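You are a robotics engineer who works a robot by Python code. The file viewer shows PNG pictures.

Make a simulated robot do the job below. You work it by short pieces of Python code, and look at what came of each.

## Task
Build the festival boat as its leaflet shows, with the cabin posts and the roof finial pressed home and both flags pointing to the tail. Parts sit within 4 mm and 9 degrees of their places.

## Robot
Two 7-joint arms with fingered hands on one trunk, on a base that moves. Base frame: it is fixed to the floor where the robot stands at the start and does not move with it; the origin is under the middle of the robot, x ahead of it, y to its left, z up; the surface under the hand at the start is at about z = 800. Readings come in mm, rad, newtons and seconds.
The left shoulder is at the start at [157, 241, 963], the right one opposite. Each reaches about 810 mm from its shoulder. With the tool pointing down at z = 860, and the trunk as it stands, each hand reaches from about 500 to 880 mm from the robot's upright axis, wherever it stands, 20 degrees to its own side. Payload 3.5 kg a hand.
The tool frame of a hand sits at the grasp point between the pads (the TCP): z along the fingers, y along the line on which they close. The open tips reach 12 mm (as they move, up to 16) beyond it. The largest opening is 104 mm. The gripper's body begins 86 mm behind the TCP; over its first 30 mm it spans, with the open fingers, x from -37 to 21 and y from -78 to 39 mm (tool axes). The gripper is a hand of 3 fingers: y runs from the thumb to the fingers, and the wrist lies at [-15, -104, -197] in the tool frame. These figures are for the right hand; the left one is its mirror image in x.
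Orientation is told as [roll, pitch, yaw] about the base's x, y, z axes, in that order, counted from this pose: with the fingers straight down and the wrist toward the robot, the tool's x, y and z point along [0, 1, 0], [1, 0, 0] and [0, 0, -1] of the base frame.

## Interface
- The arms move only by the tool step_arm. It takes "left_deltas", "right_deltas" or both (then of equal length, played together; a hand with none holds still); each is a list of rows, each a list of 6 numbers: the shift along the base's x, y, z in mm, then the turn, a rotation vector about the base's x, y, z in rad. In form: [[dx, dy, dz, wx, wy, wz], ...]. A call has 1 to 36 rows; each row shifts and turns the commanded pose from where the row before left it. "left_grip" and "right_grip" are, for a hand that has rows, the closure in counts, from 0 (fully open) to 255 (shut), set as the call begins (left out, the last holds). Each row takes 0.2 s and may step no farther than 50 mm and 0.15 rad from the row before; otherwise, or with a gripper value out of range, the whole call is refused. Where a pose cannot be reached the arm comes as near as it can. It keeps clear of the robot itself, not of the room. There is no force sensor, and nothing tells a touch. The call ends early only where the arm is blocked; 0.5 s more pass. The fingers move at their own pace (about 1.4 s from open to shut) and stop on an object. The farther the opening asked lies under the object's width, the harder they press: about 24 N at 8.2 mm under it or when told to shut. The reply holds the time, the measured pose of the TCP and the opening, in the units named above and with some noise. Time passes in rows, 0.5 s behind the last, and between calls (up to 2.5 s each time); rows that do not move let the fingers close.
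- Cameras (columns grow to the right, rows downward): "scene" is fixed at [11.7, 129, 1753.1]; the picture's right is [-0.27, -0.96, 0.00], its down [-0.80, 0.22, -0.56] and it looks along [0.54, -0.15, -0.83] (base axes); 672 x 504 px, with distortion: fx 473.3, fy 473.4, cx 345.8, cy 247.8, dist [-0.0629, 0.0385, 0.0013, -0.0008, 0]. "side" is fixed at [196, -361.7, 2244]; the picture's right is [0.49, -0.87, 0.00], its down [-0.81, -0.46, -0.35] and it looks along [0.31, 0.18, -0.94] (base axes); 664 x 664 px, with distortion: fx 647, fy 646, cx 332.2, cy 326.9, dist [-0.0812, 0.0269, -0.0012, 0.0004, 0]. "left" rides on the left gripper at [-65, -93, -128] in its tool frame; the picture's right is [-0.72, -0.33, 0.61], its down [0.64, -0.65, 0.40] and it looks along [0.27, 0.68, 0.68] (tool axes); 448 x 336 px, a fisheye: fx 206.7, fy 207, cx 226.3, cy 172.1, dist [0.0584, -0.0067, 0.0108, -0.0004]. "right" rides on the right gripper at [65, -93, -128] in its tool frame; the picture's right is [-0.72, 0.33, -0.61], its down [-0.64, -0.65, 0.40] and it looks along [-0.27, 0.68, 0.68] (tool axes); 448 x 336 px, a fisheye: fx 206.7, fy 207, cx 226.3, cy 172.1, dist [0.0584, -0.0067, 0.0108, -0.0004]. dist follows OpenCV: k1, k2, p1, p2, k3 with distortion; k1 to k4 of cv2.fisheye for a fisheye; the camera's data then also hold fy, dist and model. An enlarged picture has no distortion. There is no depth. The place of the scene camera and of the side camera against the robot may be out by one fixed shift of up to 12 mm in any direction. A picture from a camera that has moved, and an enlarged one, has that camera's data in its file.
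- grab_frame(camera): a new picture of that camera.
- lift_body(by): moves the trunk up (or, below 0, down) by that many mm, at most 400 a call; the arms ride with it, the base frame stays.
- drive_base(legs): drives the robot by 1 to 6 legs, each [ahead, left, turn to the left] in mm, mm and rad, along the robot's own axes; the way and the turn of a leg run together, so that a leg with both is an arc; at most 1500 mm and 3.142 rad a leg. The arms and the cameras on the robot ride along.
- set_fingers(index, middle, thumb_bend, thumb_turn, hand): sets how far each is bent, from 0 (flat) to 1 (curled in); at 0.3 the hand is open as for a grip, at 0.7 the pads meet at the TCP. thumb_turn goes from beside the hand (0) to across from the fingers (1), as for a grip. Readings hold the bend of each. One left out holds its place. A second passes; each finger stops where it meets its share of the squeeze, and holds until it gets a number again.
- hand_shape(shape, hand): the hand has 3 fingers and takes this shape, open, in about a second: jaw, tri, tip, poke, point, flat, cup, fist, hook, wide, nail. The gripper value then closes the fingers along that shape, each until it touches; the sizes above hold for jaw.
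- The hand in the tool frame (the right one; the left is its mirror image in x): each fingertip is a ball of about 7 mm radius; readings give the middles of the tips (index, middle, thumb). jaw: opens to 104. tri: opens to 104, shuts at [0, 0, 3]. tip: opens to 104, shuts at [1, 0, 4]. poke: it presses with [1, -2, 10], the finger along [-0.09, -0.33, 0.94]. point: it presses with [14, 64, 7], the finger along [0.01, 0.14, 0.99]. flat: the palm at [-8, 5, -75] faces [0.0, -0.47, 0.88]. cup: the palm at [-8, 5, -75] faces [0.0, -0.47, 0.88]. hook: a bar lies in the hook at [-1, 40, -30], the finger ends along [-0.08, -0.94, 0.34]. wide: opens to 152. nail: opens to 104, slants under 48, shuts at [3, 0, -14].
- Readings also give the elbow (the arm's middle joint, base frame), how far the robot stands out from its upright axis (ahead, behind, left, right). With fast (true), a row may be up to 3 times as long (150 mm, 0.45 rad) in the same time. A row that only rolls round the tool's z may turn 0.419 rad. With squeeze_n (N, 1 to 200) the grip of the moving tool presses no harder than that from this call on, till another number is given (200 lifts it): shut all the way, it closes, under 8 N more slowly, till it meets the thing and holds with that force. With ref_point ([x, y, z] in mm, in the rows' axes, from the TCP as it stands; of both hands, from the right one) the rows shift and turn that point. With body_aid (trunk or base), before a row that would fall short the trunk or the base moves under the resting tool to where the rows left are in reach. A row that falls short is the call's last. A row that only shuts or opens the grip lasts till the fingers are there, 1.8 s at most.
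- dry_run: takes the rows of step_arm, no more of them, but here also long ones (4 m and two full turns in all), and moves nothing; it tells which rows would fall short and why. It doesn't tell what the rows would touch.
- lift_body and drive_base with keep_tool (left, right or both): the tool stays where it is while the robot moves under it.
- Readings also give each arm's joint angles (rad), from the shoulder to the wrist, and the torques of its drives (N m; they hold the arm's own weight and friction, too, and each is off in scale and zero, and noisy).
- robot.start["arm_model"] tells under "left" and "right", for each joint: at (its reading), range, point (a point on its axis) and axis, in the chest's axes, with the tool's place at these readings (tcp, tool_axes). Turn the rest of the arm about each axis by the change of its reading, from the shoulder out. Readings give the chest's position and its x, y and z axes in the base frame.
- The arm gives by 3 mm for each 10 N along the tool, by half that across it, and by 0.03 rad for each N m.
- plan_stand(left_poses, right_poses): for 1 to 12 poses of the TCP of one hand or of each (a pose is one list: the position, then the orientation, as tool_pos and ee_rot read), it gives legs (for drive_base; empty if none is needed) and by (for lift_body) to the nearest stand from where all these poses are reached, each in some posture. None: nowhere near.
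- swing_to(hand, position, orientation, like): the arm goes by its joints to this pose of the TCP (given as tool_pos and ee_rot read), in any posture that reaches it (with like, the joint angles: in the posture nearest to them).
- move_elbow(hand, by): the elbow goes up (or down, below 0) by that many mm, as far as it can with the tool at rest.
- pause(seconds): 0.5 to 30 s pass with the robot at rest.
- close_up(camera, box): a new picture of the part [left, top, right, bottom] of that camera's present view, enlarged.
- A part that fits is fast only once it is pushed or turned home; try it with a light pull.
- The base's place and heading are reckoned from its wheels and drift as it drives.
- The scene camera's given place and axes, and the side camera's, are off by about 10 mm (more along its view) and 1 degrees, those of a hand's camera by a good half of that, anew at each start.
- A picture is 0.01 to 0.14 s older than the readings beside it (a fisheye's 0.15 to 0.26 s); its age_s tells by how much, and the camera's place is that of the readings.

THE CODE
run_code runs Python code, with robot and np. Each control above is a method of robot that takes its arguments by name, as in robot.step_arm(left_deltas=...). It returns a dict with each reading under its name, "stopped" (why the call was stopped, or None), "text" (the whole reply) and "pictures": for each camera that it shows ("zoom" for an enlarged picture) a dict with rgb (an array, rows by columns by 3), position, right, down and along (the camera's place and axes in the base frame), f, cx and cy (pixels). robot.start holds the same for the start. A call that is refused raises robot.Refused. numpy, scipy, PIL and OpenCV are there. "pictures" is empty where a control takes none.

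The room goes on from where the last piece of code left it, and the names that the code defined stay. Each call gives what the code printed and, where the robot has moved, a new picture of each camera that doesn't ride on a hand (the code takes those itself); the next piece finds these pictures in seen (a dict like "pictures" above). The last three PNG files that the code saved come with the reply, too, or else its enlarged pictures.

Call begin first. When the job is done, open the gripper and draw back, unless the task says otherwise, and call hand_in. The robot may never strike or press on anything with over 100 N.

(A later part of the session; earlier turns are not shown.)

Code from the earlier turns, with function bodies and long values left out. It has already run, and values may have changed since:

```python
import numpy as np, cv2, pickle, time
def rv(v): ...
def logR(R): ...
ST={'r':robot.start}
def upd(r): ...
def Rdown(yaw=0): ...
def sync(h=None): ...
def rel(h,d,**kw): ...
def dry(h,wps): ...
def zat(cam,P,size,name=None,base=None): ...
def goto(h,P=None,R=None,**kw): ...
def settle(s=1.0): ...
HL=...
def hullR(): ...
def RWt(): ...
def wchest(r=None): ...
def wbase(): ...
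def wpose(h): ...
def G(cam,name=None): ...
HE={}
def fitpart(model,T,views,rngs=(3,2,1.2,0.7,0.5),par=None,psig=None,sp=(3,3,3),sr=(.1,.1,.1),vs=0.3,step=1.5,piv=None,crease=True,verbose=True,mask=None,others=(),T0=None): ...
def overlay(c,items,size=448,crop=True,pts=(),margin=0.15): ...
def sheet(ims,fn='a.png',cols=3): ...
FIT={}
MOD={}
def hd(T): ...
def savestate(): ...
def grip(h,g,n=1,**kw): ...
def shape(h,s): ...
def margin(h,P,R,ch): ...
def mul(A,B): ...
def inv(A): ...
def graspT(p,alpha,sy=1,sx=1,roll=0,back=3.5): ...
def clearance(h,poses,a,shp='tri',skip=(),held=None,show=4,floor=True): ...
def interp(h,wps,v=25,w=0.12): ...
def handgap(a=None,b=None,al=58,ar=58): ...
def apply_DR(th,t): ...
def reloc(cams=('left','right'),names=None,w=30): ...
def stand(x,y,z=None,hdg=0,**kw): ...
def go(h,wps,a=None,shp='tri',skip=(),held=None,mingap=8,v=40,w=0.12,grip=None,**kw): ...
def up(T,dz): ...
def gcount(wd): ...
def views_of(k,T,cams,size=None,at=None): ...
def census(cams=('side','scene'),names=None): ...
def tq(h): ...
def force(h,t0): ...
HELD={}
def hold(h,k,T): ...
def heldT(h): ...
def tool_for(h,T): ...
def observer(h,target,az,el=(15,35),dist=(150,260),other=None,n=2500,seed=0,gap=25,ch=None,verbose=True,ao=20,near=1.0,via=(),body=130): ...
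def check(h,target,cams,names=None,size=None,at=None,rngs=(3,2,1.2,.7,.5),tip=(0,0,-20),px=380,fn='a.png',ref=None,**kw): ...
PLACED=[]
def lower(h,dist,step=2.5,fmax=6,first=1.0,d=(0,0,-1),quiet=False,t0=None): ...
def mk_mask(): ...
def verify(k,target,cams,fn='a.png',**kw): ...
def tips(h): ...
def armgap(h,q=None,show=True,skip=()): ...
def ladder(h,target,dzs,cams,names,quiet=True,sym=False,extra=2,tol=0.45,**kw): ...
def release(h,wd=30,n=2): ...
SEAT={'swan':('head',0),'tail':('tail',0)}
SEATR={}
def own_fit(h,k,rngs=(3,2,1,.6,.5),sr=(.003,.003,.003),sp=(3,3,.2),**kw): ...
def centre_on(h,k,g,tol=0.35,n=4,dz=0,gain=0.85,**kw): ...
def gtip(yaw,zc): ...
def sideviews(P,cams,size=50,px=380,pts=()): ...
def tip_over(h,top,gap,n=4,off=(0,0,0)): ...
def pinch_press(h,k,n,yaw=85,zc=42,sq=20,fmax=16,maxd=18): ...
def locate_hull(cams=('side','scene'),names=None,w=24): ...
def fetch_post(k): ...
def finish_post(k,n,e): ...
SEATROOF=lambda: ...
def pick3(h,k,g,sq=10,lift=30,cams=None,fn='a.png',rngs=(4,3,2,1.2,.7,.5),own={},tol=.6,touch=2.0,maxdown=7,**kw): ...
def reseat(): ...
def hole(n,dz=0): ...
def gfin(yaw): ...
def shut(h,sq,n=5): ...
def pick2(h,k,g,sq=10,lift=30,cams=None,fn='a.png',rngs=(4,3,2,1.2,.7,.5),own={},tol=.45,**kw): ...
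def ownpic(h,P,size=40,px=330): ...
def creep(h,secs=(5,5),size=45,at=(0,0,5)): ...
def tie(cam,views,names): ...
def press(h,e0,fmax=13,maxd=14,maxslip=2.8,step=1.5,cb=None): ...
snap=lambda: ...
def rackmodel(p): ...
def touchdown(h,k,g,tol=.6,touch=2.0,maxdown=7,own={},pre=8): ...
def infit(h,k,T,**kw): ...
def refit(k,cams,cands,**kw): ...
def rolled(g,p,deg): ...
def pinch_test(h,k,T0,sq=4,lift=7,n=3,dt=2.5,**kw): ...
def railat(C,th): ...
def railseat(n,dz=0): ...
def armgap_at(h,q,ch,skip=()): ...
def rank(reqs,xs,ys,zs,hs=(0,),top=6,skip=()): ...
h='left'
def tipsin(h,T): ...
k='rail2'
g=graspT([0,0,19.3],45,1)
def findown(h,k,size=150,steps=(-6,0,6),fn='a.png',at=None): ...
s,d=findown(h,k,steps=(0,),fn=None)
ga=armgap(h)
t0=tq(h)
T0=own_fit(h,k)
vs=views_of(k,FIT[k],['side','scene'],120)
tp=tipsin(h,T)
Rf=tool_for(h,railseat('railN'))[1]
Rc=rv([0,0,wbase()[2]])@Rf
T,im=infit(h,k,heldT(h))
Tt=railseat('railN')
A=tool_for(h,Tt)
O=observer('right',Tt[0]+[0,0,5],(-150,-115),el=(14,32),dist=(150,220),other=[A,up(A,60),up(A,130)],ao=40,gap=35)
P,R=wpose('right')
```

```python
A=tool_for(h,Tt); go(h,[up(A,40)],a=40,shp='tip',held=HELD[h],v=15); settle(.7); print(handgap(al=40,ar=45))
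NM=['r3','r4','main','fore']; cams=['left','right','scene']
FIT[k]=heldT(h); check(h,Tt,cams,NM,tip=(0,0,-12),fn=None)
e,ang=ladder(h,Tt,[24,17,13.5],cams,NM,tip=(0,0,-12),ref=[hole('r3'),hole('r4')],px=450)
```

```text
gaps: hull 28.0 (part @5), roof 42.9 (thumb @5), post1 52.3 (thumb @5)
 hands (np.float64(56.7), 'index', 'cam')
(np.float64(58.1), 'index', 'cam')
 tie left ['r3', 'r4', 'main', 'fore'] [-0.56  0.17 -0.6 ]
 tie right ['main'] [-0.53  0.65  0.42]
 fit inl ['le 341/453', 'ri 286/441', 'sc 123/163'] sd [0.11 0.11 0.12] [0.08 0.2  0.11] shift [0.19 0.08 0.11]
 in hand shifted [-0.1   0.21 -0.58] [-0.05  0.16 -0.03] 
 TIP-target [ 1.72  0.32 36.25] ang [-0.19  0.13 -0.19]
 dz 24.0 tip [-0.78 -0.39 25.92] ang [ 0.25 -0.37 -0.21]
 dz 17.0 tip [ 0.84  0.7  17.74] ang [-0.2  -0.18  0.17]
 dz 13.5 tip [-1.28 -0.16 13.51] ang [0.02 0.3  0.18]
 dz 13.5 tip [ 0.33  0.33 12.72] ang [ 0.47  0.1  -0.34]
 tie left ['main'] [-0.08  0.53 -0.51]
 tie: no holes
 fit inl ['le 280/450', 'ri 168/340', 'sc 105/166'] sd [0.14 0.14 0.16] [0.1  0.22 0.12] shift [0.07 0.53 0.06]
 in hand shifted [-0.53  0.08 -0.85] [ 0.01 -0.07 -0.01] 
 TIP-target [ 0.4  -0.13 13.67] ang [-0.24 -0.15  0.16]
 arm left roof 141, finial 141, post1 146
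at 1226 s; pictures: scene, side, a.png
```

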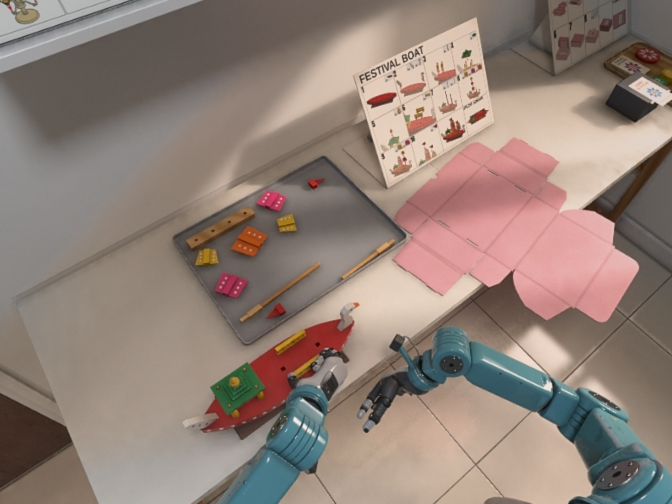

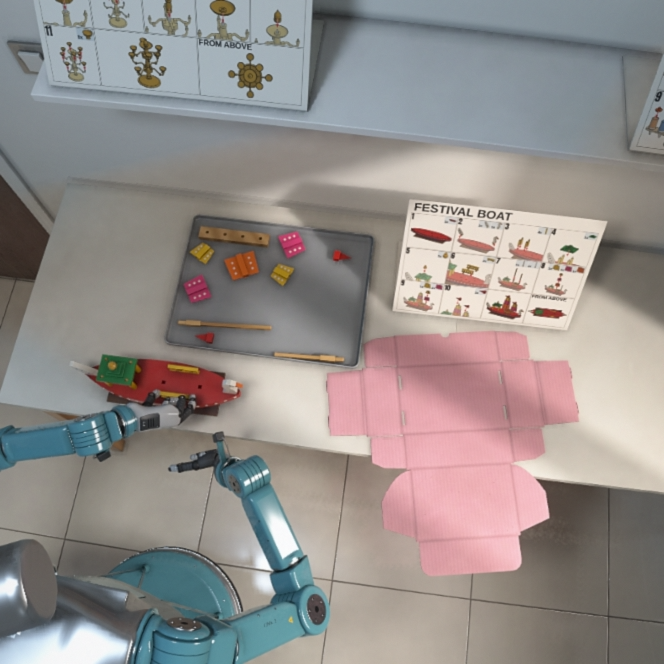

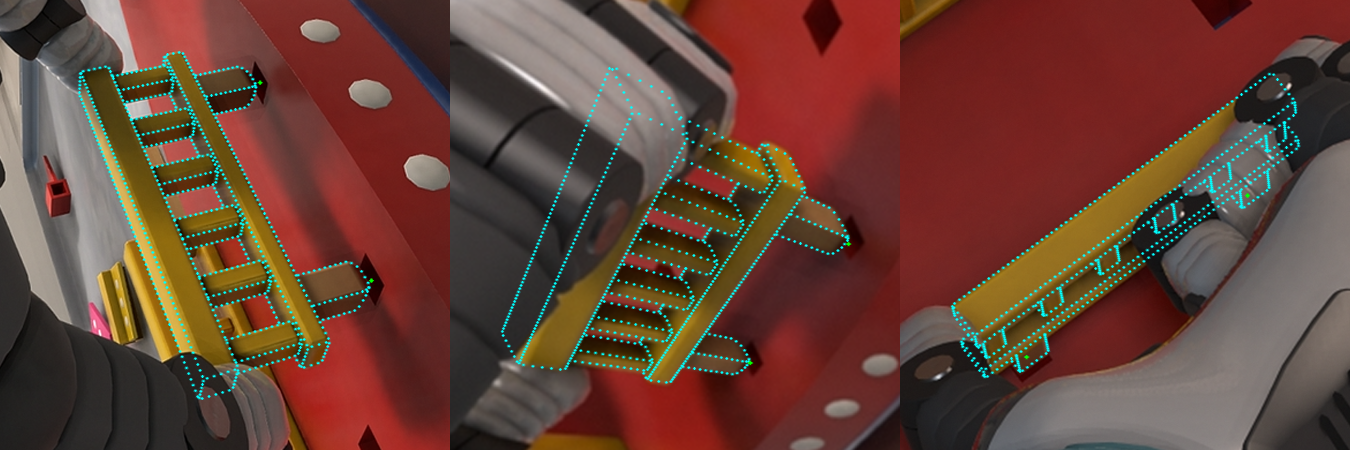

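```python
ok,d=lower(h,15,step=1,fmax=3)
e,ang=check(h,Tt,cams,NM,tip=(0,0,-12),ref=[hole('r3'),hole('r4')],px=450)
```

```text
lower 2.0:[-0.7, 0.6, 0.5] 3.0:[0.2, -0.1, -0.2] 4.0:[-0.5, 0.9, 0.6] 5.0:[-0.8, 0.9, 0.7] 6.0:[-0.5, 0.5, 0.4] 7.0:[-0.4, 0.7, 0.6] 8.0:[-0.6, 0.6, 0.5] 9.0:[-0.5, 0.6, 0.4] 10.0:[-0.6, 0.7, 0.7] 11.0:[-0.5, 0.6, 0.4] 12.0:[0.4, -0.1, -0.2] 13.0:[-0.3, 0.5, 0.4] 14.0:[0.1, 0.0, 0.6] 15.0:[-0.2, 0.6, 0.1]
 moved [  0.66   0.28 -14.25] cmd 15.0 F [0.02 0.58 0.22]
 tie left ['main'] [-0.04  0.01 -0.13]
 tie: no holes
 fit inl ['le 206/359', 'ri 61/129', 'sc 92/137'] sd [0.16 0.15 0.17] [0.13 0.39 0.15] shift [0.09 1.11 0.03]
 in hand shifted [-0.41 -0.67  0.63] [-0.04  1.45  0.1 ] 
 TIP-target [ 0.33 -0.49  0.06] ang [-0.22  1.34  0.29]
at 1234 s; pictures: scene, side, a.png
```

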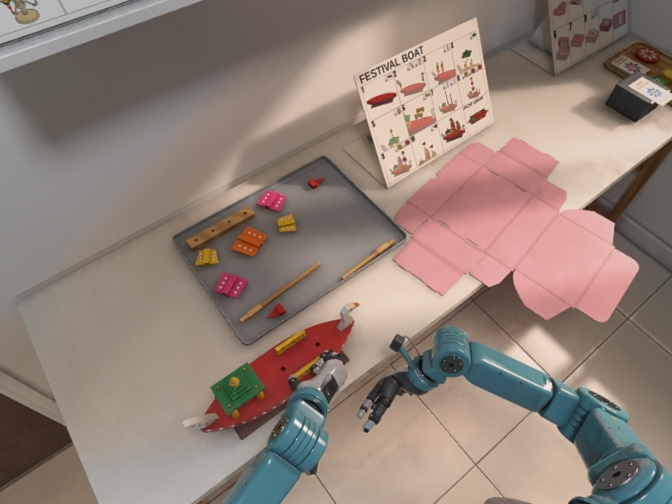

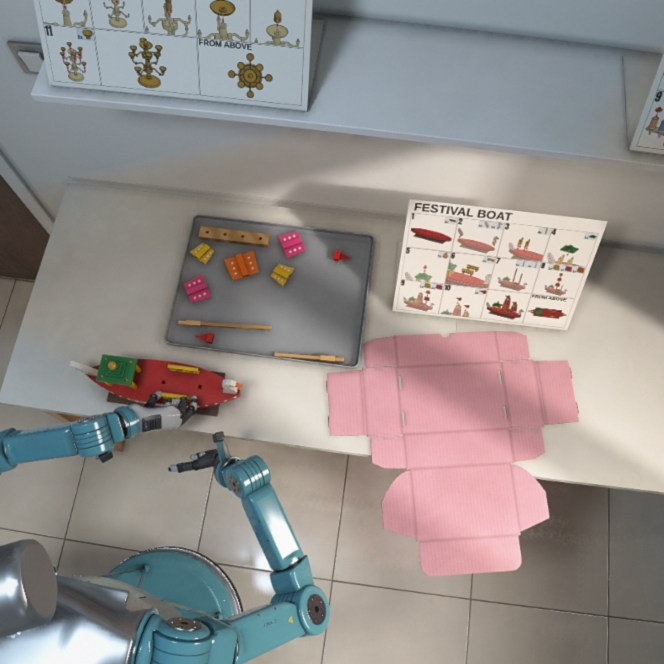

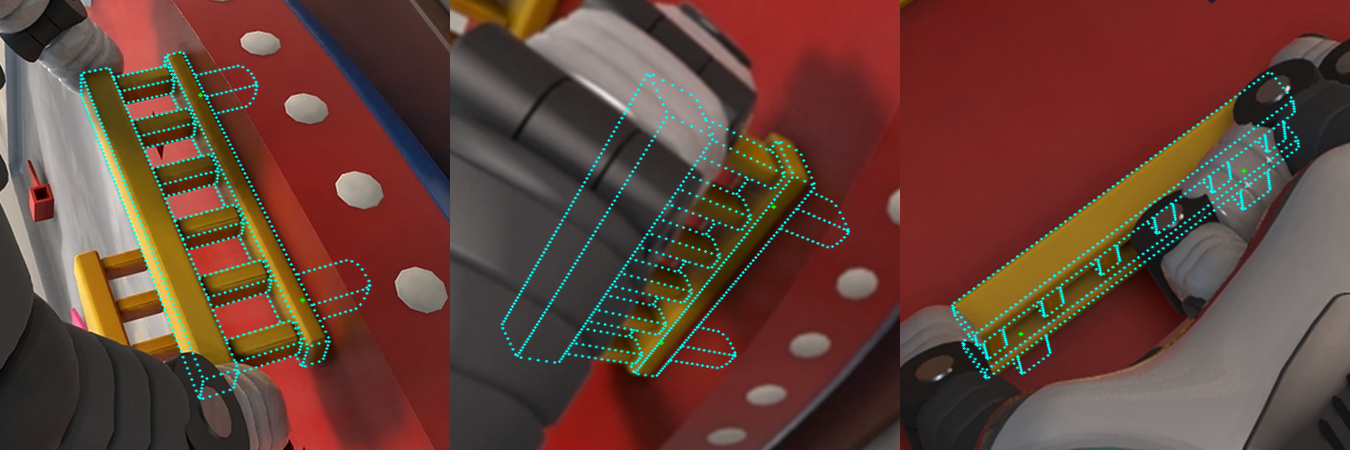

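```python
rel(h,[-.4,0,-.4]); release(h,77,n=5); settle(.8)
P,R=wpose(h); go(h,[(P+[-10,0,50],R)],shp='tip',skip=(k,),mingap=5,v=10); settle(.7)
PLACED.append(k); SEAT[k]=('railN',0); SEATR[k]=rv([0,0,np.pi]); reseat()
verify(k,Tt,['left','right','scene'])
go(h,[(P+[-10,30,180],R),([380,260,1060],Rdown(-30))],shp='tip',mingap=10)
P,R=wpose('right'); go('right',[(P+[0,-50,200],R),([400,-280,1040],Rdown(20))],shp='tip',mingap=18); settle(.7); locate_hull(); census()
k='mastL'
for al,shp_ in ((0,'tri'),(30,'tip'),(45,'tip')):
    g=graspT([2.5,0,79],al,-1); A=mul(FIT[k],g); S=mul((hole('main'),hullR()@rv([0,0,np.pi])),g); print('alpha',al,A[1][:,1],S[1][:,1],S[1][:,2])
    clearance('right',[A],20,shp_,skip=(k,)); clearance('right',[S],20,shp_,skip=(k,))
    rank([('right',*A),('right',*up(A,150))],(-100,-40,20),range(-100,251,50),(1070,1110,1170),top=3)
    rank([('right',*S),('right',*up(S,60))],(-380,-320,-260,-200,-140),range(-100,251,50),(1070,1110,1170),top=5)
```

```text
gaps: hull 8.2 (index @0), roof 41.2 (thumb @1), post1 48.3 (thumb @0)
 hands (np.float64(48.5), 'index', 'cam')
 fit inl ['le 224/371', 'ri 214/363', 'sc 74/138'] sd [0.22 0.21 0.25] [0.13 0.39 0.18] shift [0.23 0.16 0.13]
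 rail2 moved [ 0.72 -0.82 -0.  ] turn [ 0.28 -1.09  0.85]
 gaps: rail2 38.9 (thumb @0), roof 45.0 (thumb @0), post1 54.5 (thumb @0)
 hands (np.float64(47.8), 'index', 'cam')
 gaps: hull 74.5 (index @0), swan 88.3 (index @15), rail2 103.1 (index @3)
 hull: too few holes 4
swan [0.0, -0.1, 0.0] ['119/140', '134/189']; tail [0.0, -0.3, 0.1] ['96/147', '134/147']; rail1 [0.1, -0.3, 0.2] ['190/309', '161/324']; mastL [0.4, -0.4, -0.1] ['450/502', '382/496']; mastS [0.4, -0.3, 0.2] ['209/244', '326/381']; orange [0.2, -0.4, 0.2] ['371/425', '402/424']; pink1 [0.4, -0.4, -0.1] ['267/364', '313/360']; pink2 [0.3, -0.4, 0.0] ['279/365', '338/371']; y1 [0.3, -0.2, 0.1] ['221/304', '244/309']; y2 [0.4, -0.5, 0.1] ['246/301', '233/284']; flag1 [2.0, -0.4, 0.1] ['103/204', '100/204']; rail2 [-0.5, 0.5, 0.2] ['174/289', '186/295']; flag2 [-1.6, -0.5, -0.0] ['152/184', '172/184']; roof [0.3, 0.2, 0.5] ['384/668', '422/624']; finial [0.7, 0.4, 0.2] ['25/50', '40/51']; post0 [-0.1, -0.2, -0.0] ['46/147', '30/147']; post1 [-0.1, -0.1, -0.0] ['57/147', '41/149']; post2 [0.3, -0.3, 0.0] ['38/146', '28/147']; post3 [-0.0, 0.1, -0.0] ['43/146', '45/148']; 
alpha 0 [ 0.99  0.11 -0.  ] [-0.04  1.    0.  ] [1.   0.04 0.  ]
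 gaps: floor 0.1 (middle @0), flag1 1.9 (thumb @0), rim 22.3 (thumb @0), pink1 36.1 (index @0)
 gaps: roof 8.1 (index @0), post1 18.0 (index @0), post0 34.4 (index @0), finial 40.7 (middle @0)
  stand (20, -100, 1110, 0) margin 0.51 armgap 57 swan
  stand (20, -50, 1110, 0) margin 0.52 armgap 54 swan
  stand (-40, 250, 1170, 0) margin 0.8 armgap 53 swan
  stand (-140, -100, 1170, 0) margin 0.53 armgap 143 rail2
  stand (-200, 250, 1170, 0) margin 0.51 armgap 143 rail2
  stand (-200, 50, 1170, 0) margin 0.51 armgap 143 rail2
  stand (-200, 0, 1170, 0) margin 0.58 armgap 143 rail2
  stand (-200, -50, 1170, 0) margin 0.65 armgap 143 rail2
alpha 30 [ 0.99  0.11 -0.  ] [-0.04  1.    0.  ] [ 0.87  0.03 -0.5 ]
 gaps: floor 0.5 (thumb @0), flag1 3.8 (thumb @0), rim 22.0 (thumb @0), pink1 42.8 (index @0)
 gaps: roof 23.0 (index @0), post1 28.7 (index @0), post0 38.3 (index @0), finial 42.2 (index @0)
  stand (20, -100, 1070, 0) margin 0.51 armgap 53 swan
  stand (-40, -100, 1070, 0) margin 0.77 armgap 53 swan
  stand (20, -100, 1110, 0) margin 0.56 armgap 53 swan
  stand (-140, -100, 1170, 0) margin 0.56 armgap 160 swan
  stand (-200, 250, 1170, 0) margin 0.51 armgap 166 swan
  stand (-200, 50, 1170, 0) margin 0.51 armgap 166 swan
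  stand (-200, 0, 1170, 0) margin 0.58 armgap 166 swan
  stand (-200, -50, 1170, 0) margin 0.69 armgap 166 swan
alpha 45 [ 0.99  0.11 -0.  ] [-0.04  1.    0.  ] [ 0.71  0.03 -0.71]
 gaps: floor 0.4 (thumb @0), flag1 3.9 (thumb @0), rim 21.2 (thumb @0), pink1 43.7 (index @0)
 gaps: roof 24.3 (index @0), post1 31.0 (index @0), post0 38.5 (index @0), finial 41.5 (index @0)
  stand (20, 0, 1170, 0) margin 0.57 armgap 62 swan
  stand (-100, -50, 1070, 0) margin 0.78 armgap 62 swan
  stand (20, -50, 1170, 0) margin 0.59 armgap 62 swan
  stand (-140, -50, 1170, 0) margin 0.57 armgap 161 swan
  stand (-140, -100, 1170, 0) margin 0.57 armgap 160 swan
  stand (-140, -100, 1110, 0) margin 0.58 armgap 151 swan
  stand (-140, -100, 1070, 0) margin 0.56 armgap 147 swan
  stand (-200, 250, 1170, 0) margin 0.64 armgap 168 swan
at 1248 s; pictures: scene, side, a.png
```

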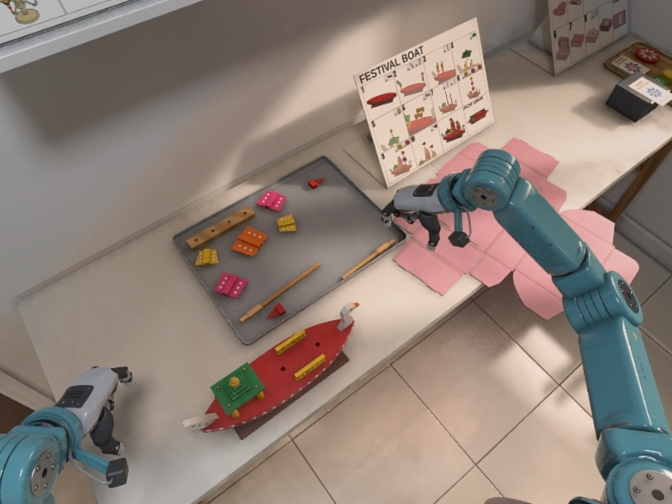

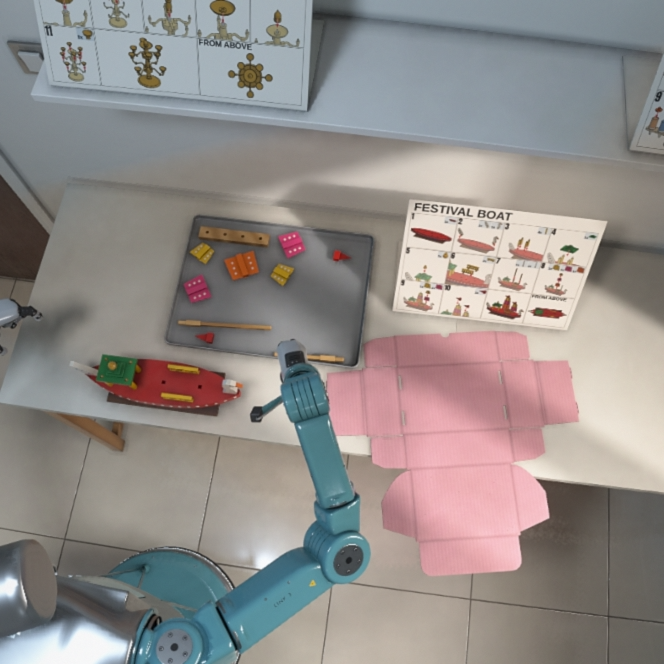

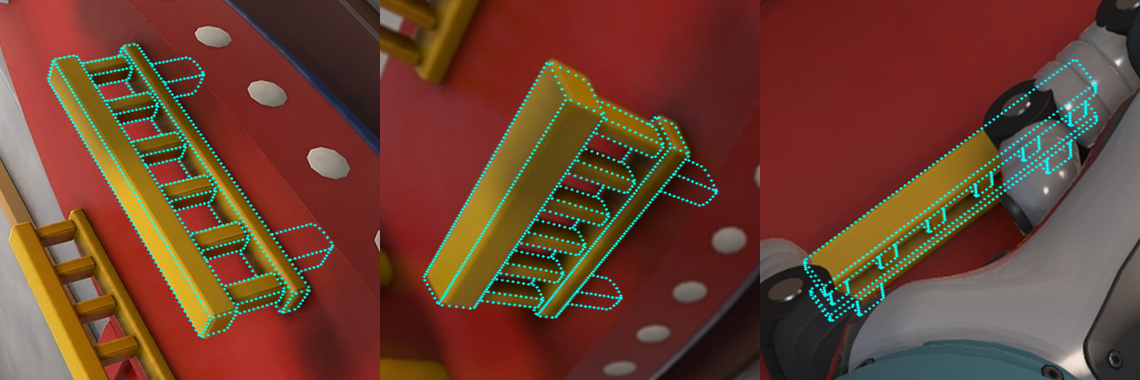

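```python
savestate()
g=graspT([2.2,0,103],0,-1); A=mul(FIT[k],g); mseat=lambda n,q=2:(hole(n),hullR()@rv([0,0,q*np.pi/2])); S=mul(mseat('main'),g)
clearance('right',[A],20,'tri',skip=(k,)); clearance('right',[S],20,'tri',skip=(k,))
rank([('right',*A),('right',*up(A,150)),('right',*S),('right',*up(S,60))],(-260,-220,-180,-140),range(-100,251,50),(1070,1110,1170,1220),top=8)
V=MOD[k]['V']@FIT[k][1].T+FIT[k][0]; print(V.min(0),V.max(0),FIT[k][1])
sheet([overlay(zat(c,FIT['flag1'][0],90),[(MOD['flag1'],FIT['flag1'])],450,crop=False) for c in ('side','scene')])
```

```text
gaps: floor -0.4 (middle @0), rim 24.3 (thumb @0), flag1 25.6 (thumb @0), pink1 49.9 (index @0)
 gaps: roof 27.1 (index @0), post1 31.8 (index @0), finial 43.2 (index @0), post0 44.9 (index @0)
  stand (-140, -100, 1110, 0) margin 0.39 armgap 48 swan
  stand (-140, -50, 1170, 0) margin 0.34 armgap 54 swan
  stand (-140, 0, 1170, 0) margin 0.33 armgap 51 swan
  stand (-140, -100, 1070, 0) margin 0.36 armgap 44 swan
  stand (-180, -50, 1110, 0) margin 0.32 armgap 49 swan
  stand (-140, 150, 1220, 0) margin 0.24 armgap 59 swan
  stand (-140, 100, 1220, 0) margin 0.24 armgap 58 swan
  stand (-140, 250, 1170, 0) margin 0.26 armgap 53 swan
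[ 534.95 -186.41  804.42] [566.22  35.8  816.23] [[ 0.   -0.99  0.11]
 [-0.01 -0.11 -0.99]
 [ 1.    0.   -0.01]]
at 1248 s; pictures: a.png
```

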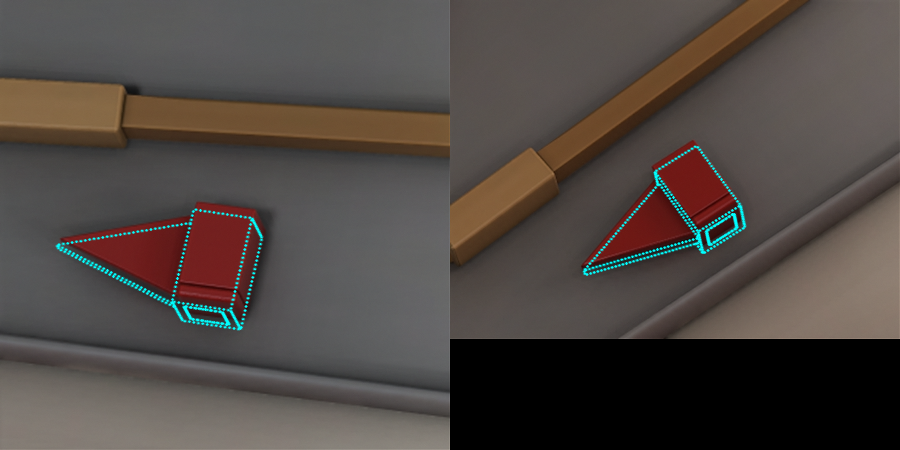

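```python
for n in ('flag1','flag2'): FIT[n]=refit(n,['side','scene'],[FIT[n],(FIT[n][0]+[2,0,0],FIT[n][1]),(FIT[n][0]-[2,0,0],FIT[n][1])],size=90)
stand(-145,-70,1145,hdg=0); settle(); h='right'
shape(h,'tri'); grip(h,gcount(22),n=6,squeeze_n=10); print(ST['r']['right_fingertips'])
A=mul(FIT[k],g); go(h,[up(A,150),up(A,40)],shp='tri',mingap=15); settle(.8); armgap(h)
s,d=findown(h,k,size=260,steps=(-4,0,4),at=(0,0,60))
```

```text
0.66 [524.98 -49.72 811.38] -178.8 [135, 136] [204, 204]
 0.66 [524.98 -49.72 811.38] -178.8 [134, 136] [204, 204]
 0.66 [524.98 -49.72 811.39] -178.8 [134, 136] [204, 204]
 0.88 [ 763.91 -308.53  811.41] -0.2 [154, 170] [184, 184]
 0.88 [ 763.91 -308.53  811.41] -0.2 [154, 170] [184, 184]
 0.88 [ 763.91 -308.53  811.41] -0.2 [154, 170] [184, 184]
 base [-141.29  -62.95    0.  ] chest z 1135.0
[[9.0, 17.8, 3.9], [-8.8, 18.9, 4.1], [0.0, -18.5, 2.2]]
 gaps: mastL 33.7 (middle @18), floor 39.6 (middle @18), flag1 40.0 (thumb @18)
 arm right swan 80, hull 152, rail1 152
 found 0.54 drift [-0.67 -0.76 -0.03] -0.50 deg
at 1258 s; pictures: scene, side, a.png
```

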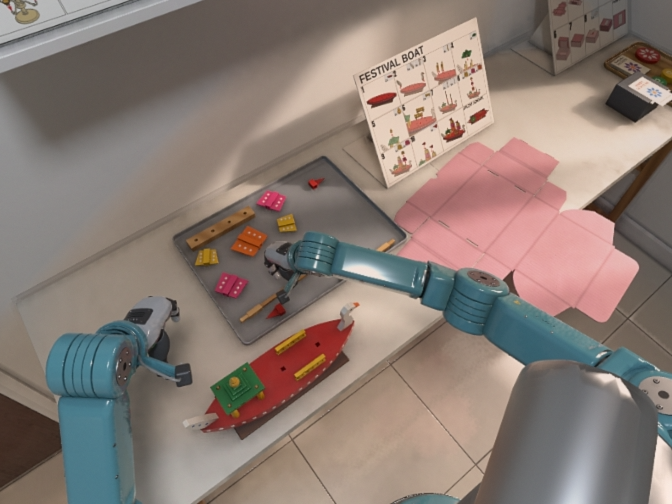

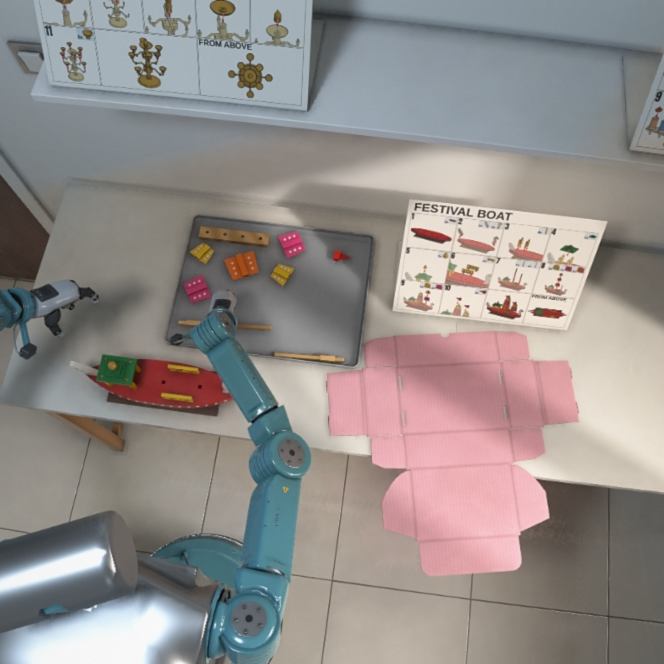

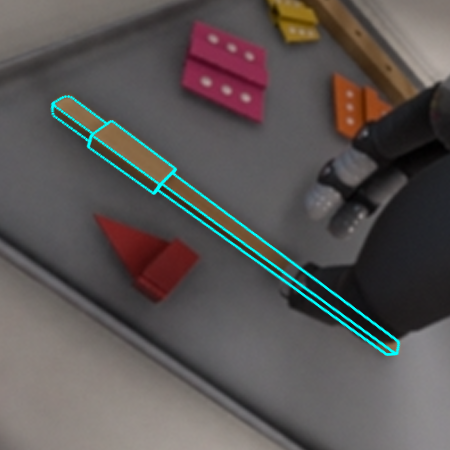

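```python
apply_DR(0,d); own=dict(size=190,at=(0,0,50),sr=(.003,.003,.02))
T0=touchdown(h,k,g,own=own,touch=2.0); armgap(h); print(tipsin(h,T0))
def infit(h,k,T,cams=None,size=None,at=None,**kw):
    vs=views_of(k,T,cams or [h],size,at); T2,info=fitpart(MOD[k],T,vs,rngs=kw.pop('rngs',(3,2,1,.6,.5)),mask=mk_mask(),verbose=False,vs=.01 if len(vs)==1 else .3,**kw)
    tp=tipsin(h,T2); print(' P',T2[0],'x',T2[1][:,0],'tips in part',*(tp if ST['r'][h+'_shape'] in('tri','jaw') else [tp[0],tp[2]]),['%d/%d'%t for t in zip(info['inl'],info['nvis'])],ST['r'][h+'_gripper_width'])
    return T2,np.hstack([np.asarray(overlay(v,[(MOD[k],(T2[0]+s,T2[1]))],400)) for v,s in zip(vs,info['sh'])])
r=shut(h,6); settle(.8); print(ST['r']['right_fingertips'],ST['r']['right_gripper_width'],force(h,ST['t0']))
T1=own_fit(h,k,**own); g2=mul(inv(T1),wpose(h)); print(T1[0]-T0[0]); rel(h,[0,0,10],v=3); settle(.6); T=mul(wpose(h),inv(g2)); ims=[]
for i in range(3):
    if i: settle(4)
    T,im=infit(h,k,T,[h,'scene','side'],size=260,at=(0,0,90)); ims.append(im); print(ST['r']['right_fingertips'])
from PIL import Image
Image.fromarray(np.vstack([ims[0],ims[-1]])).save('a.png')
```

```text
centre [-2.44 -0.87 -2.07] tool axes [-0.62 -2.52  2.07]
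  centre [-1.6  -0.08 -0.83] tool axes [ 0.09 -1.6   0.83]
  centre [ 0.92 -0.09 -0.35] tool axes [-0.19  0.9   0.35]
  centre [ 0.46 -1.11  0.39] tool axes [-1.15  0.34 -0.4 ]
 touch ['-0.0', '-0.0', '0.2', '0.2', '2.0'] off [ 0.52 -0.9   1.16] tips z [8.03 7.65 8.84] F [0.33 0.45 2.99]
 arm right swan 47, rail1 116, hull 120
[array([  2.97, -18.26,  95.03]), array([  2.78, -19.27, 112.84]), array([  3.86,  19.19, 104.35])]
[[9.1, 9.4, 4.4], [-8.6, 8.1, 3.8], [-0.7, -9.8, 3.2]] 5.4 [-0.32  0.05  2.1 ]
[5.11 0.48 0.05]
 P [545.53  15.67 817.66] x [0.   0.02 1.  ] tips in part [ 1.71 -9.85 94.21] [  1.45 -10.52 111.6 ] [  2.49   9.77 103.54] ['267/367', '204/292', '278/345'] 5.1
[[8.8, 8.4, 4.0], [-8.6, 8.1, 3.8], [0.6, -11.7, 2.9]]
 P [545.39  15.49 817.47] x [0.01 0.02 1.  ] tips in part [ 1.73 -9.81 94.18] [  1.48 -10.47 111.57] [  2.42   9.81 103.5 ] ['266/367', '212/292', '281/345'] 5.1
[[8.8, 8.4, 4.0], [-8.6, 8.1, 3.8], [0.6, -11.7, 2.9]]
 P [548.68  15.8  818.33] x [-0.01  0.01  1.  ] tips in part [ 1.31 -9.84 93.6 ] [  1.39 -10.88 110.68] [  2.53   9.49 103.99] ['278/374', '213/295', '284/345'] 5.0
[[9.2, 8.5, 4.1], [-7.9, 8.0, 3.7], [0.6, -11.7, 2.9]]
at 1280 s; pictures: scene, side, a.png
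```

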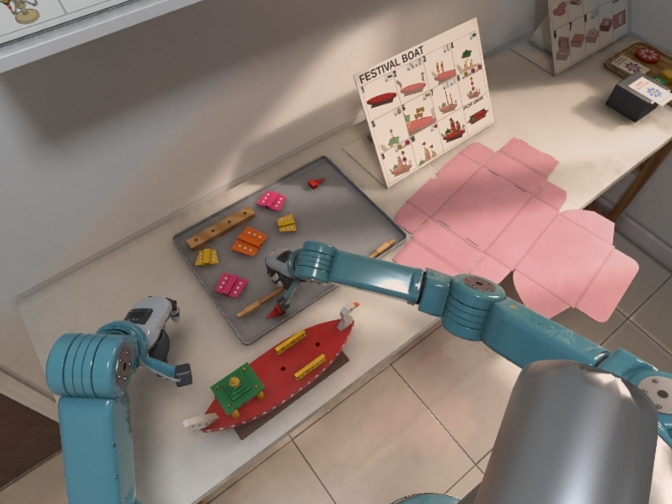

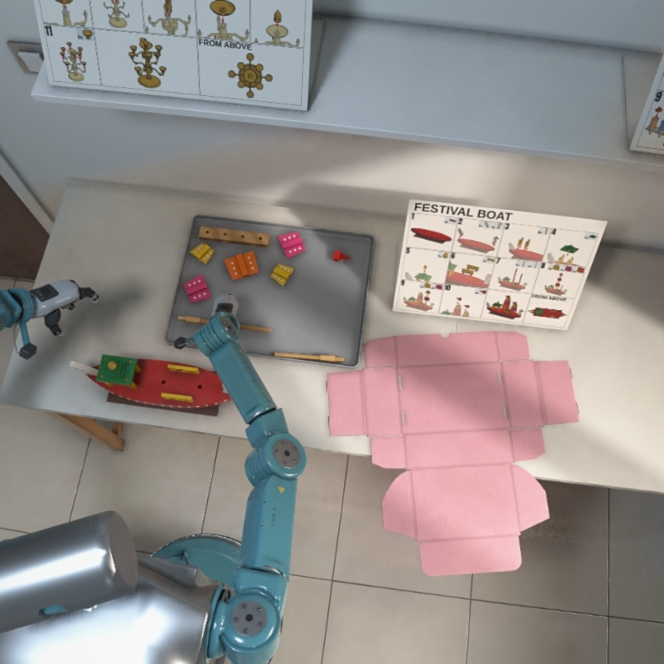

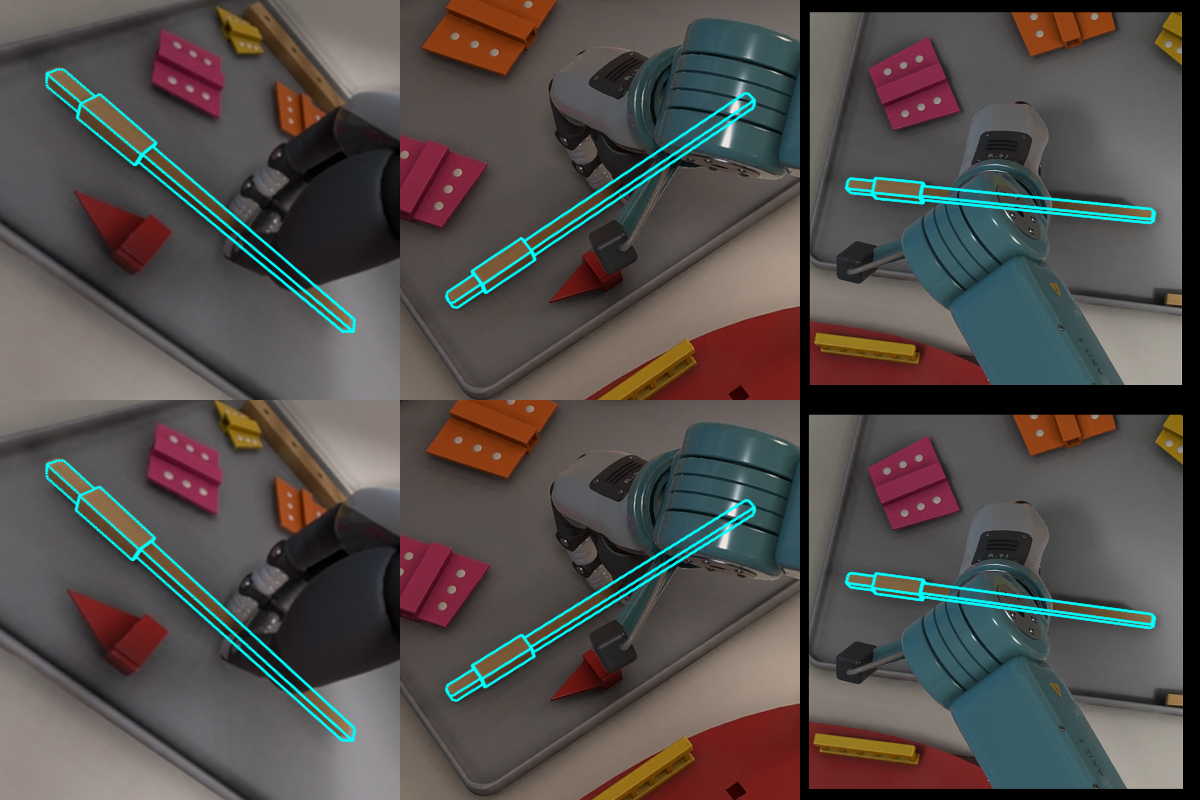

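```python
for i in range(4):
    settle(3); T,im=infit(h,k,T,[h,'scene','side'],size=260,at=(0,0,90)); print(hd(T),ST['r']['right_fingertips'],ST['r']['right_bend'])
Image.fromarray(im).save('a.png')
```

```text
P [548.73  15.84 818.29] x [-0.01  0.01  1.  ] tips in part [ 1.42 -9.8  93.65] [  1.51 -10.83 110.73] [  2.69   9.54 104.04] ['284/374', '211/295', '287/345'] 5.0
-88.88755684401657 [[9.2, 8.5, 4.1], [-7.9, 8.0, 3.7], [0.6, -11.7, 2.9]] [0.69, 0.7, 0.68, 1.0]
 P [548.68  15.85 818.38] x [-0.01  0.01  1.  ] tips in part [ 1.24 -9.85 93.64] [  1.32 -10.89 110.72] [  2.5    9.48 104.04] ['285/374', '211/295', '289/345'] 5.0
-88.90957852299161 [[9.2, 8.5, 4.1], [-7.9, 8.0, 3.7], [0.6, -11.7, 2.9]] [0.69, 0.7, 0.68, 1.0]
 P [547.72  15.66 818.64] x [-0.02  0.    1.  ] tips in part [ 1.45 -9.71 93.58] [  1.63 -10.55 110.67] [  2.87   9.73 103.74] ['272/372', '203/294', '277/344'] 4.3
-88.2323778264171 [[9.2, 8.5, 4.1], [-7.9, 8.0, 3.7], [0.6, -11.7, 2.9]] [0.69, 0.7, 0.68, 1.0]
 P [550.75  15.77 818.19] x [0.02 0.01 1.  ] tips in part [  1.14 -10.63  93.84] [  0.76 -10.37 112.07] [  2.45   8.18 105.33] ['280/374', '206/296', '277/347'] 5.9
-89.84805016688999 [[8.6, 9.8, 4.4], [-9.5, 7.6, 4.4], [-0.8, -10.1, 2.6]] [0.68, 0.7, 0.68, 1.0]
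at 1292 s; pictures: scene, side, a.png
```

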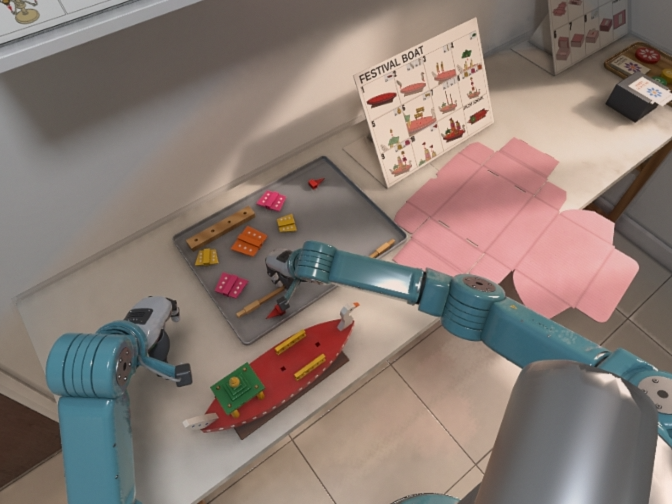

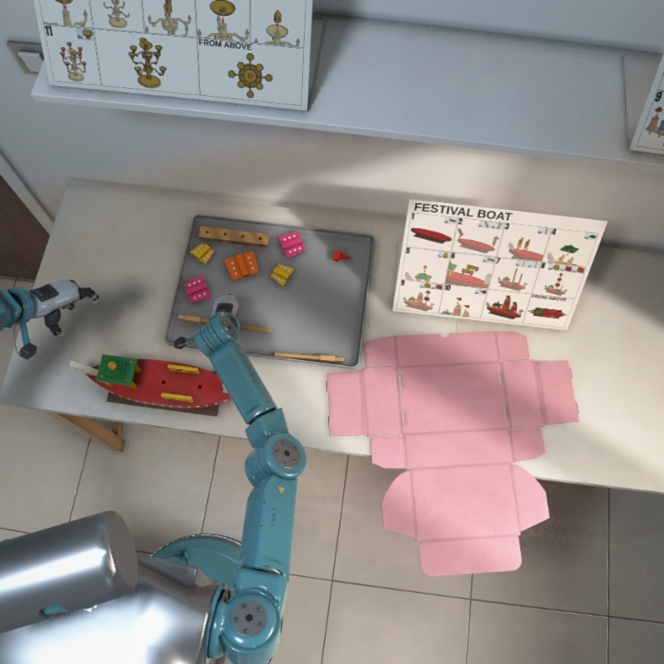

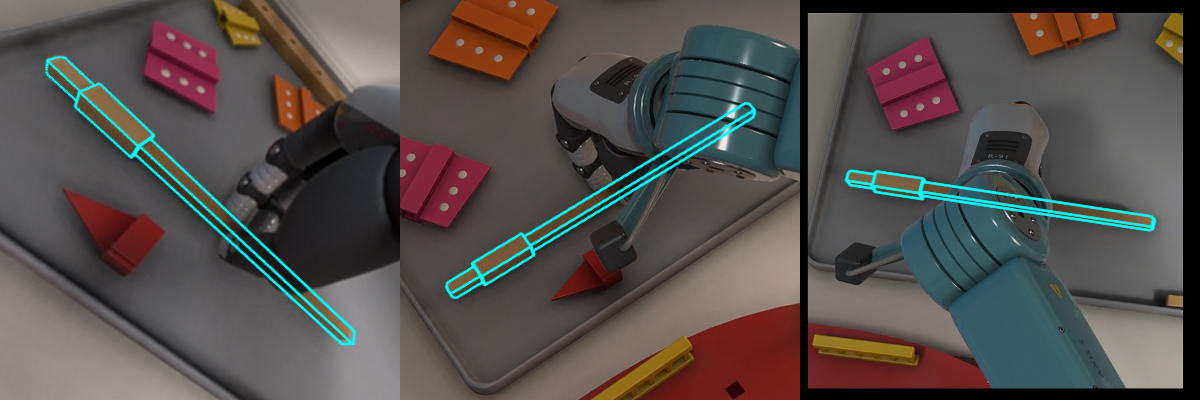

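```python
grip(h,255,n=4,squeeze_n=11)
for i in range(6):
    settle(3); T,im=infit(h,k,T,[h,'scene','side'],size=260,at=(0,0,90)); print('%.2f'%hd(T),ST['r']['right_fingertips'])
Image.fromarray(im).save('a.png')
```

```text
P [548.64  15.82 817.75] x [0.02 0.01 1.  ] tips in part [  2.06 -10.24  94.5 ] [  1.34  -9.52 110.71] [  3.07   8.34 105.23] ['273/374', '209/294', '276/347'] 3.4
-88.62 [[8.3, 9.3, 4.1], [-7.8, 7.2, 4.5], [-0.8, -10.1, 2.6]]
 P [548.57  15.83 817.89] x [0.02 0.01 1.  ] tips in part [  1.88 -10.32  94.51] [  1.15  -9.61 110.72] [  2.9    8.25 105.24] ['277/374', '206/295', '276/347'] 3.4
-88.63 [[8.3, 9.3, 4.1], [-7.8, 7.2, 4.5], [-0.8, -10.1, 2.6]]
 P [548.55  15.81 817.91] x [0.02 0.01 1.  ] tips in part [  1.89 -10.34  94.48] [  1.17  -9.63 110.69] [  2.88   8.24 105.22] ['278/374', '204/295', '283/347'] 3.4
-88.63 [[8.3, 9.3, 4.1], [-7.8, 7.2, 4.5], [-0.8, -10.1, 2.6]]
 P [548.57  15.79 817.9 ] x [0.02 0.01 1.  ] tips in part [  1.86 -10.35  94.47] [  1.14  -9.63 110.68] [  2.88   8.23 105.21] ['274/374', '212/295', '279/347'] 3.4
-88.64 [[8.3, 9.3, 4.1], [-7.8, 7.2, 4.5], [-0.8, -10.1, 2.6]]
 P [548.62  15.81 817.8 ] x [0.02 0.01 1.  ] tips in part [  1.95 -10.3   94.49] [  1.22  -9.59 110.7 ] [  2.95   8.28 105.23] ['281/374', '208/295', '284/347'] 3.4
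-88.64 [[8.3, 9.3, 4.1], [-7.8, 7.2, 4.5], [-0.8, -10.1, 2.6]]
 P [548.54  15.79 817.96] x [0.02 0.01 1.  ] tips in part [  1.7  -10.42  94.47] [  0.95  -9.71 110.68] [  2.71   8.15 105.22] ['279/374', '209/295', '277/347'] 3.4
-88.66 [[8.3, 9.3, 4.1], [-7.8, 7.2, 4.5], [-0.8, -10.1, 2.6]]
at 1311 s; pictures: scene, side, a.png
```

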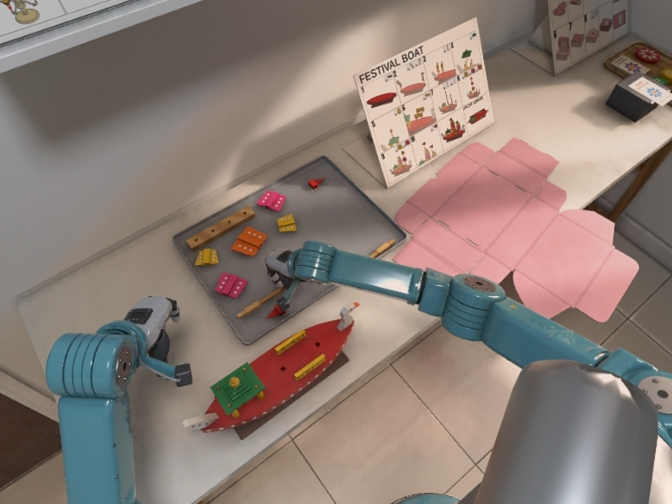

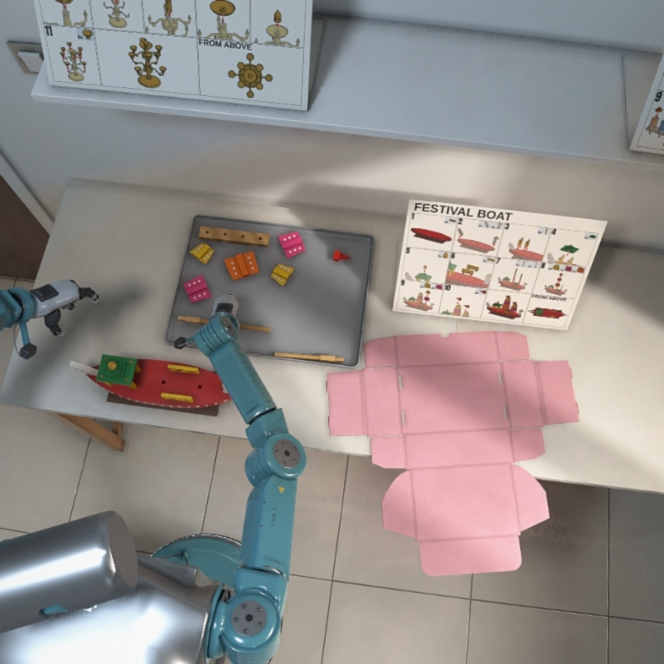

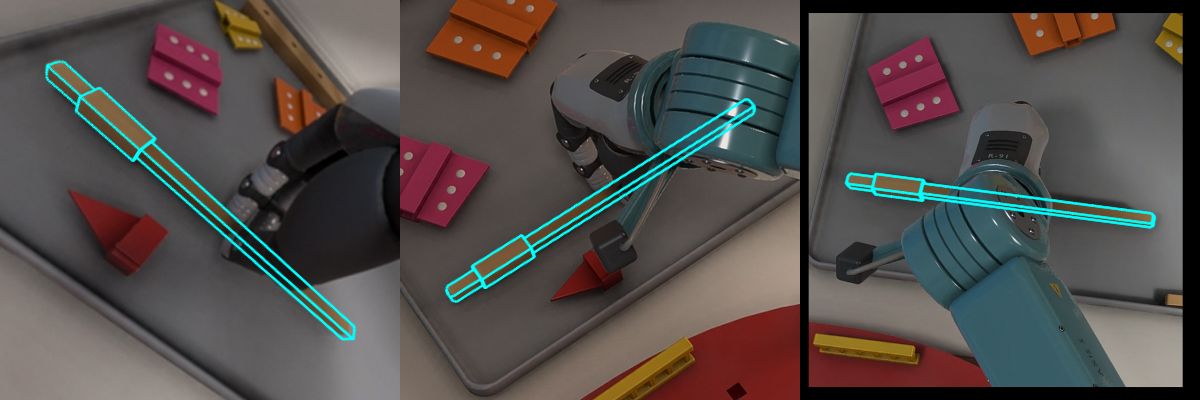

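```python
hold(h,k,T); FIT[k]=T; P,R=wpose(h); Tt=mseat('main'); S=tool_for(h,Tt)
go(h,[(P+[0,0,150],R)],a=10,shp='tri',held=HELD[h],mingap=2,v=20)
go(h,[([500,-60,1060],S[1])],a=10,shp='tri',held=HELD[h],v=25,w=.08,mingap=15); armgap(h); print(handgap(al=58,ar=10))
O=observer('left',hole('main',8),(135,165),el=(12,30),dist=(140,220),other=[S,up(S,40),up(S,100)],ao=12,gap=35); settle(.5)
T,im=infit(h,k,heldT(h),[h,'scene','side'],size=260,at=(0,0,90)); hold(h,k,T); FIT[k]=T; Image.fromarray(im).save('a.png')
```

```text
gaps: floor 7.8 (part @0), rim 18.6 (part @0), flag1 21.2 (part @0)
 gaps: swan 63.0 (cam @17), rail1 80.1 (part @12), hull 89.3 (part @12)
 arm right swan 139, rail2 204, hull 206
(np.float64(124.6), 'index', 'middle')
 observer [234.3   26.39 761.81] az,el [139.26  16.67] d 174 margin 0.40 rot 1.99
 P [503.51 -61.4  956.87] x [-1.   -0.05  0.03] tips in part [ 2.34 -9.58 94.44] [  2.06  -8.58 110.65] [  4.01   9.15 104.83] ['218/370', '187/348', '185/238'] 3.4
at 1319 s; pictures: scene, side, a.png
```

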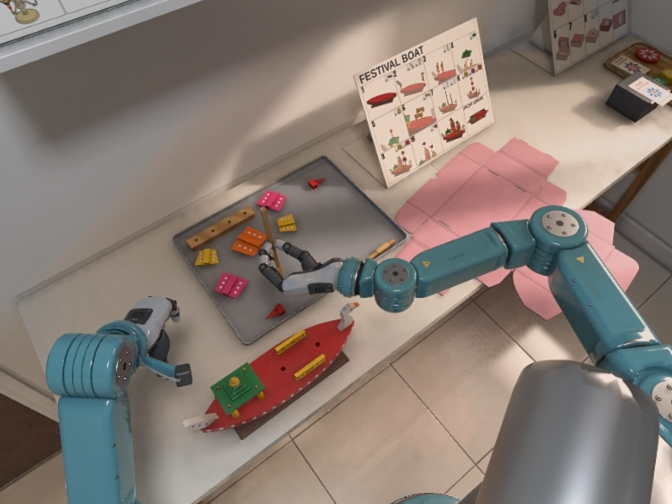

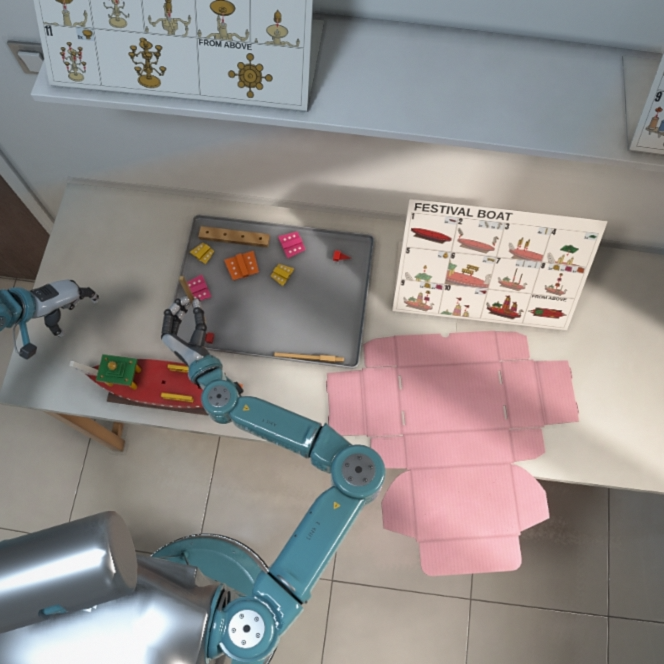

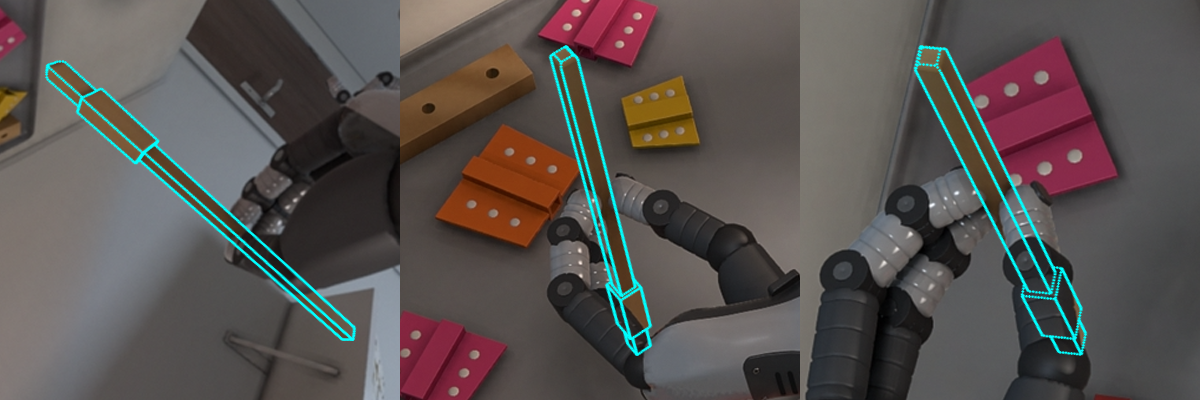

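```python
def observer2(h,target,az,zmin=830,tries=6,**kw):
    best=None; R0=wpose(h)[1]
    for s in range(tries):
        O=observer(h,target,az,seed=s,verbose=False,**kw)
        if O is None: continue
        m=margin(h,*O,wchest()); rot=np.linalg.norm(logR(O[1]@R0.T)); sc=min(m,.5)-.15*rot-(1 if O[0][2]<zmin else 0)
        if best is None or sc>best[0]: best=(sc,O,m,rot)
    if best is None: return None
    O=best[1]; cp=O[0]+O[1]@HE[h][0]; v=cp-np.asarray(target); print(' observer',O[0],'cam',cp,'az %.0f el %.0f d %.0f'%(np.degrees(np.arctan2(v[1],v[0])),np.degrees(np.arcsin(v[2]/np.linalg.norm(v))),np.linalg.norm(v)),'margin %.2f rot %.2f'%best[2:]); return O
shape('left','tip'); grip('left',gcount(20),n=6,squeeze_n=10)
O=observer2('left',hole('main',8),(135,165),el=(12,38),dist=(140,240),other=[S,up(S,40),up(S,100)],ao=12,gap=30,near=2.5)
if O: print(dry('left',[O])); clearance('left',interp('left',[O]),18,'tip')
```

```text
observer [427.7  129.72 957.5 ] cam [251.78 148.47 987.87] az 135 el 35 d 224 margin 0.35 rot 0.68
every row is in reach
left fingertips at the last pose, as now bent (base frame): [[362.0, 286.0, 963.0], [317.0, 296.0, 995.0], [334.0, 299.0, 945.0]]
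 gaps: roof 30.4 (thumb @6), post2 31.1 (thumb @6), finial 31.5 (thumb @6), post3 52.6 (thumb @6)
at 1324 s; pictures: scene, side
```

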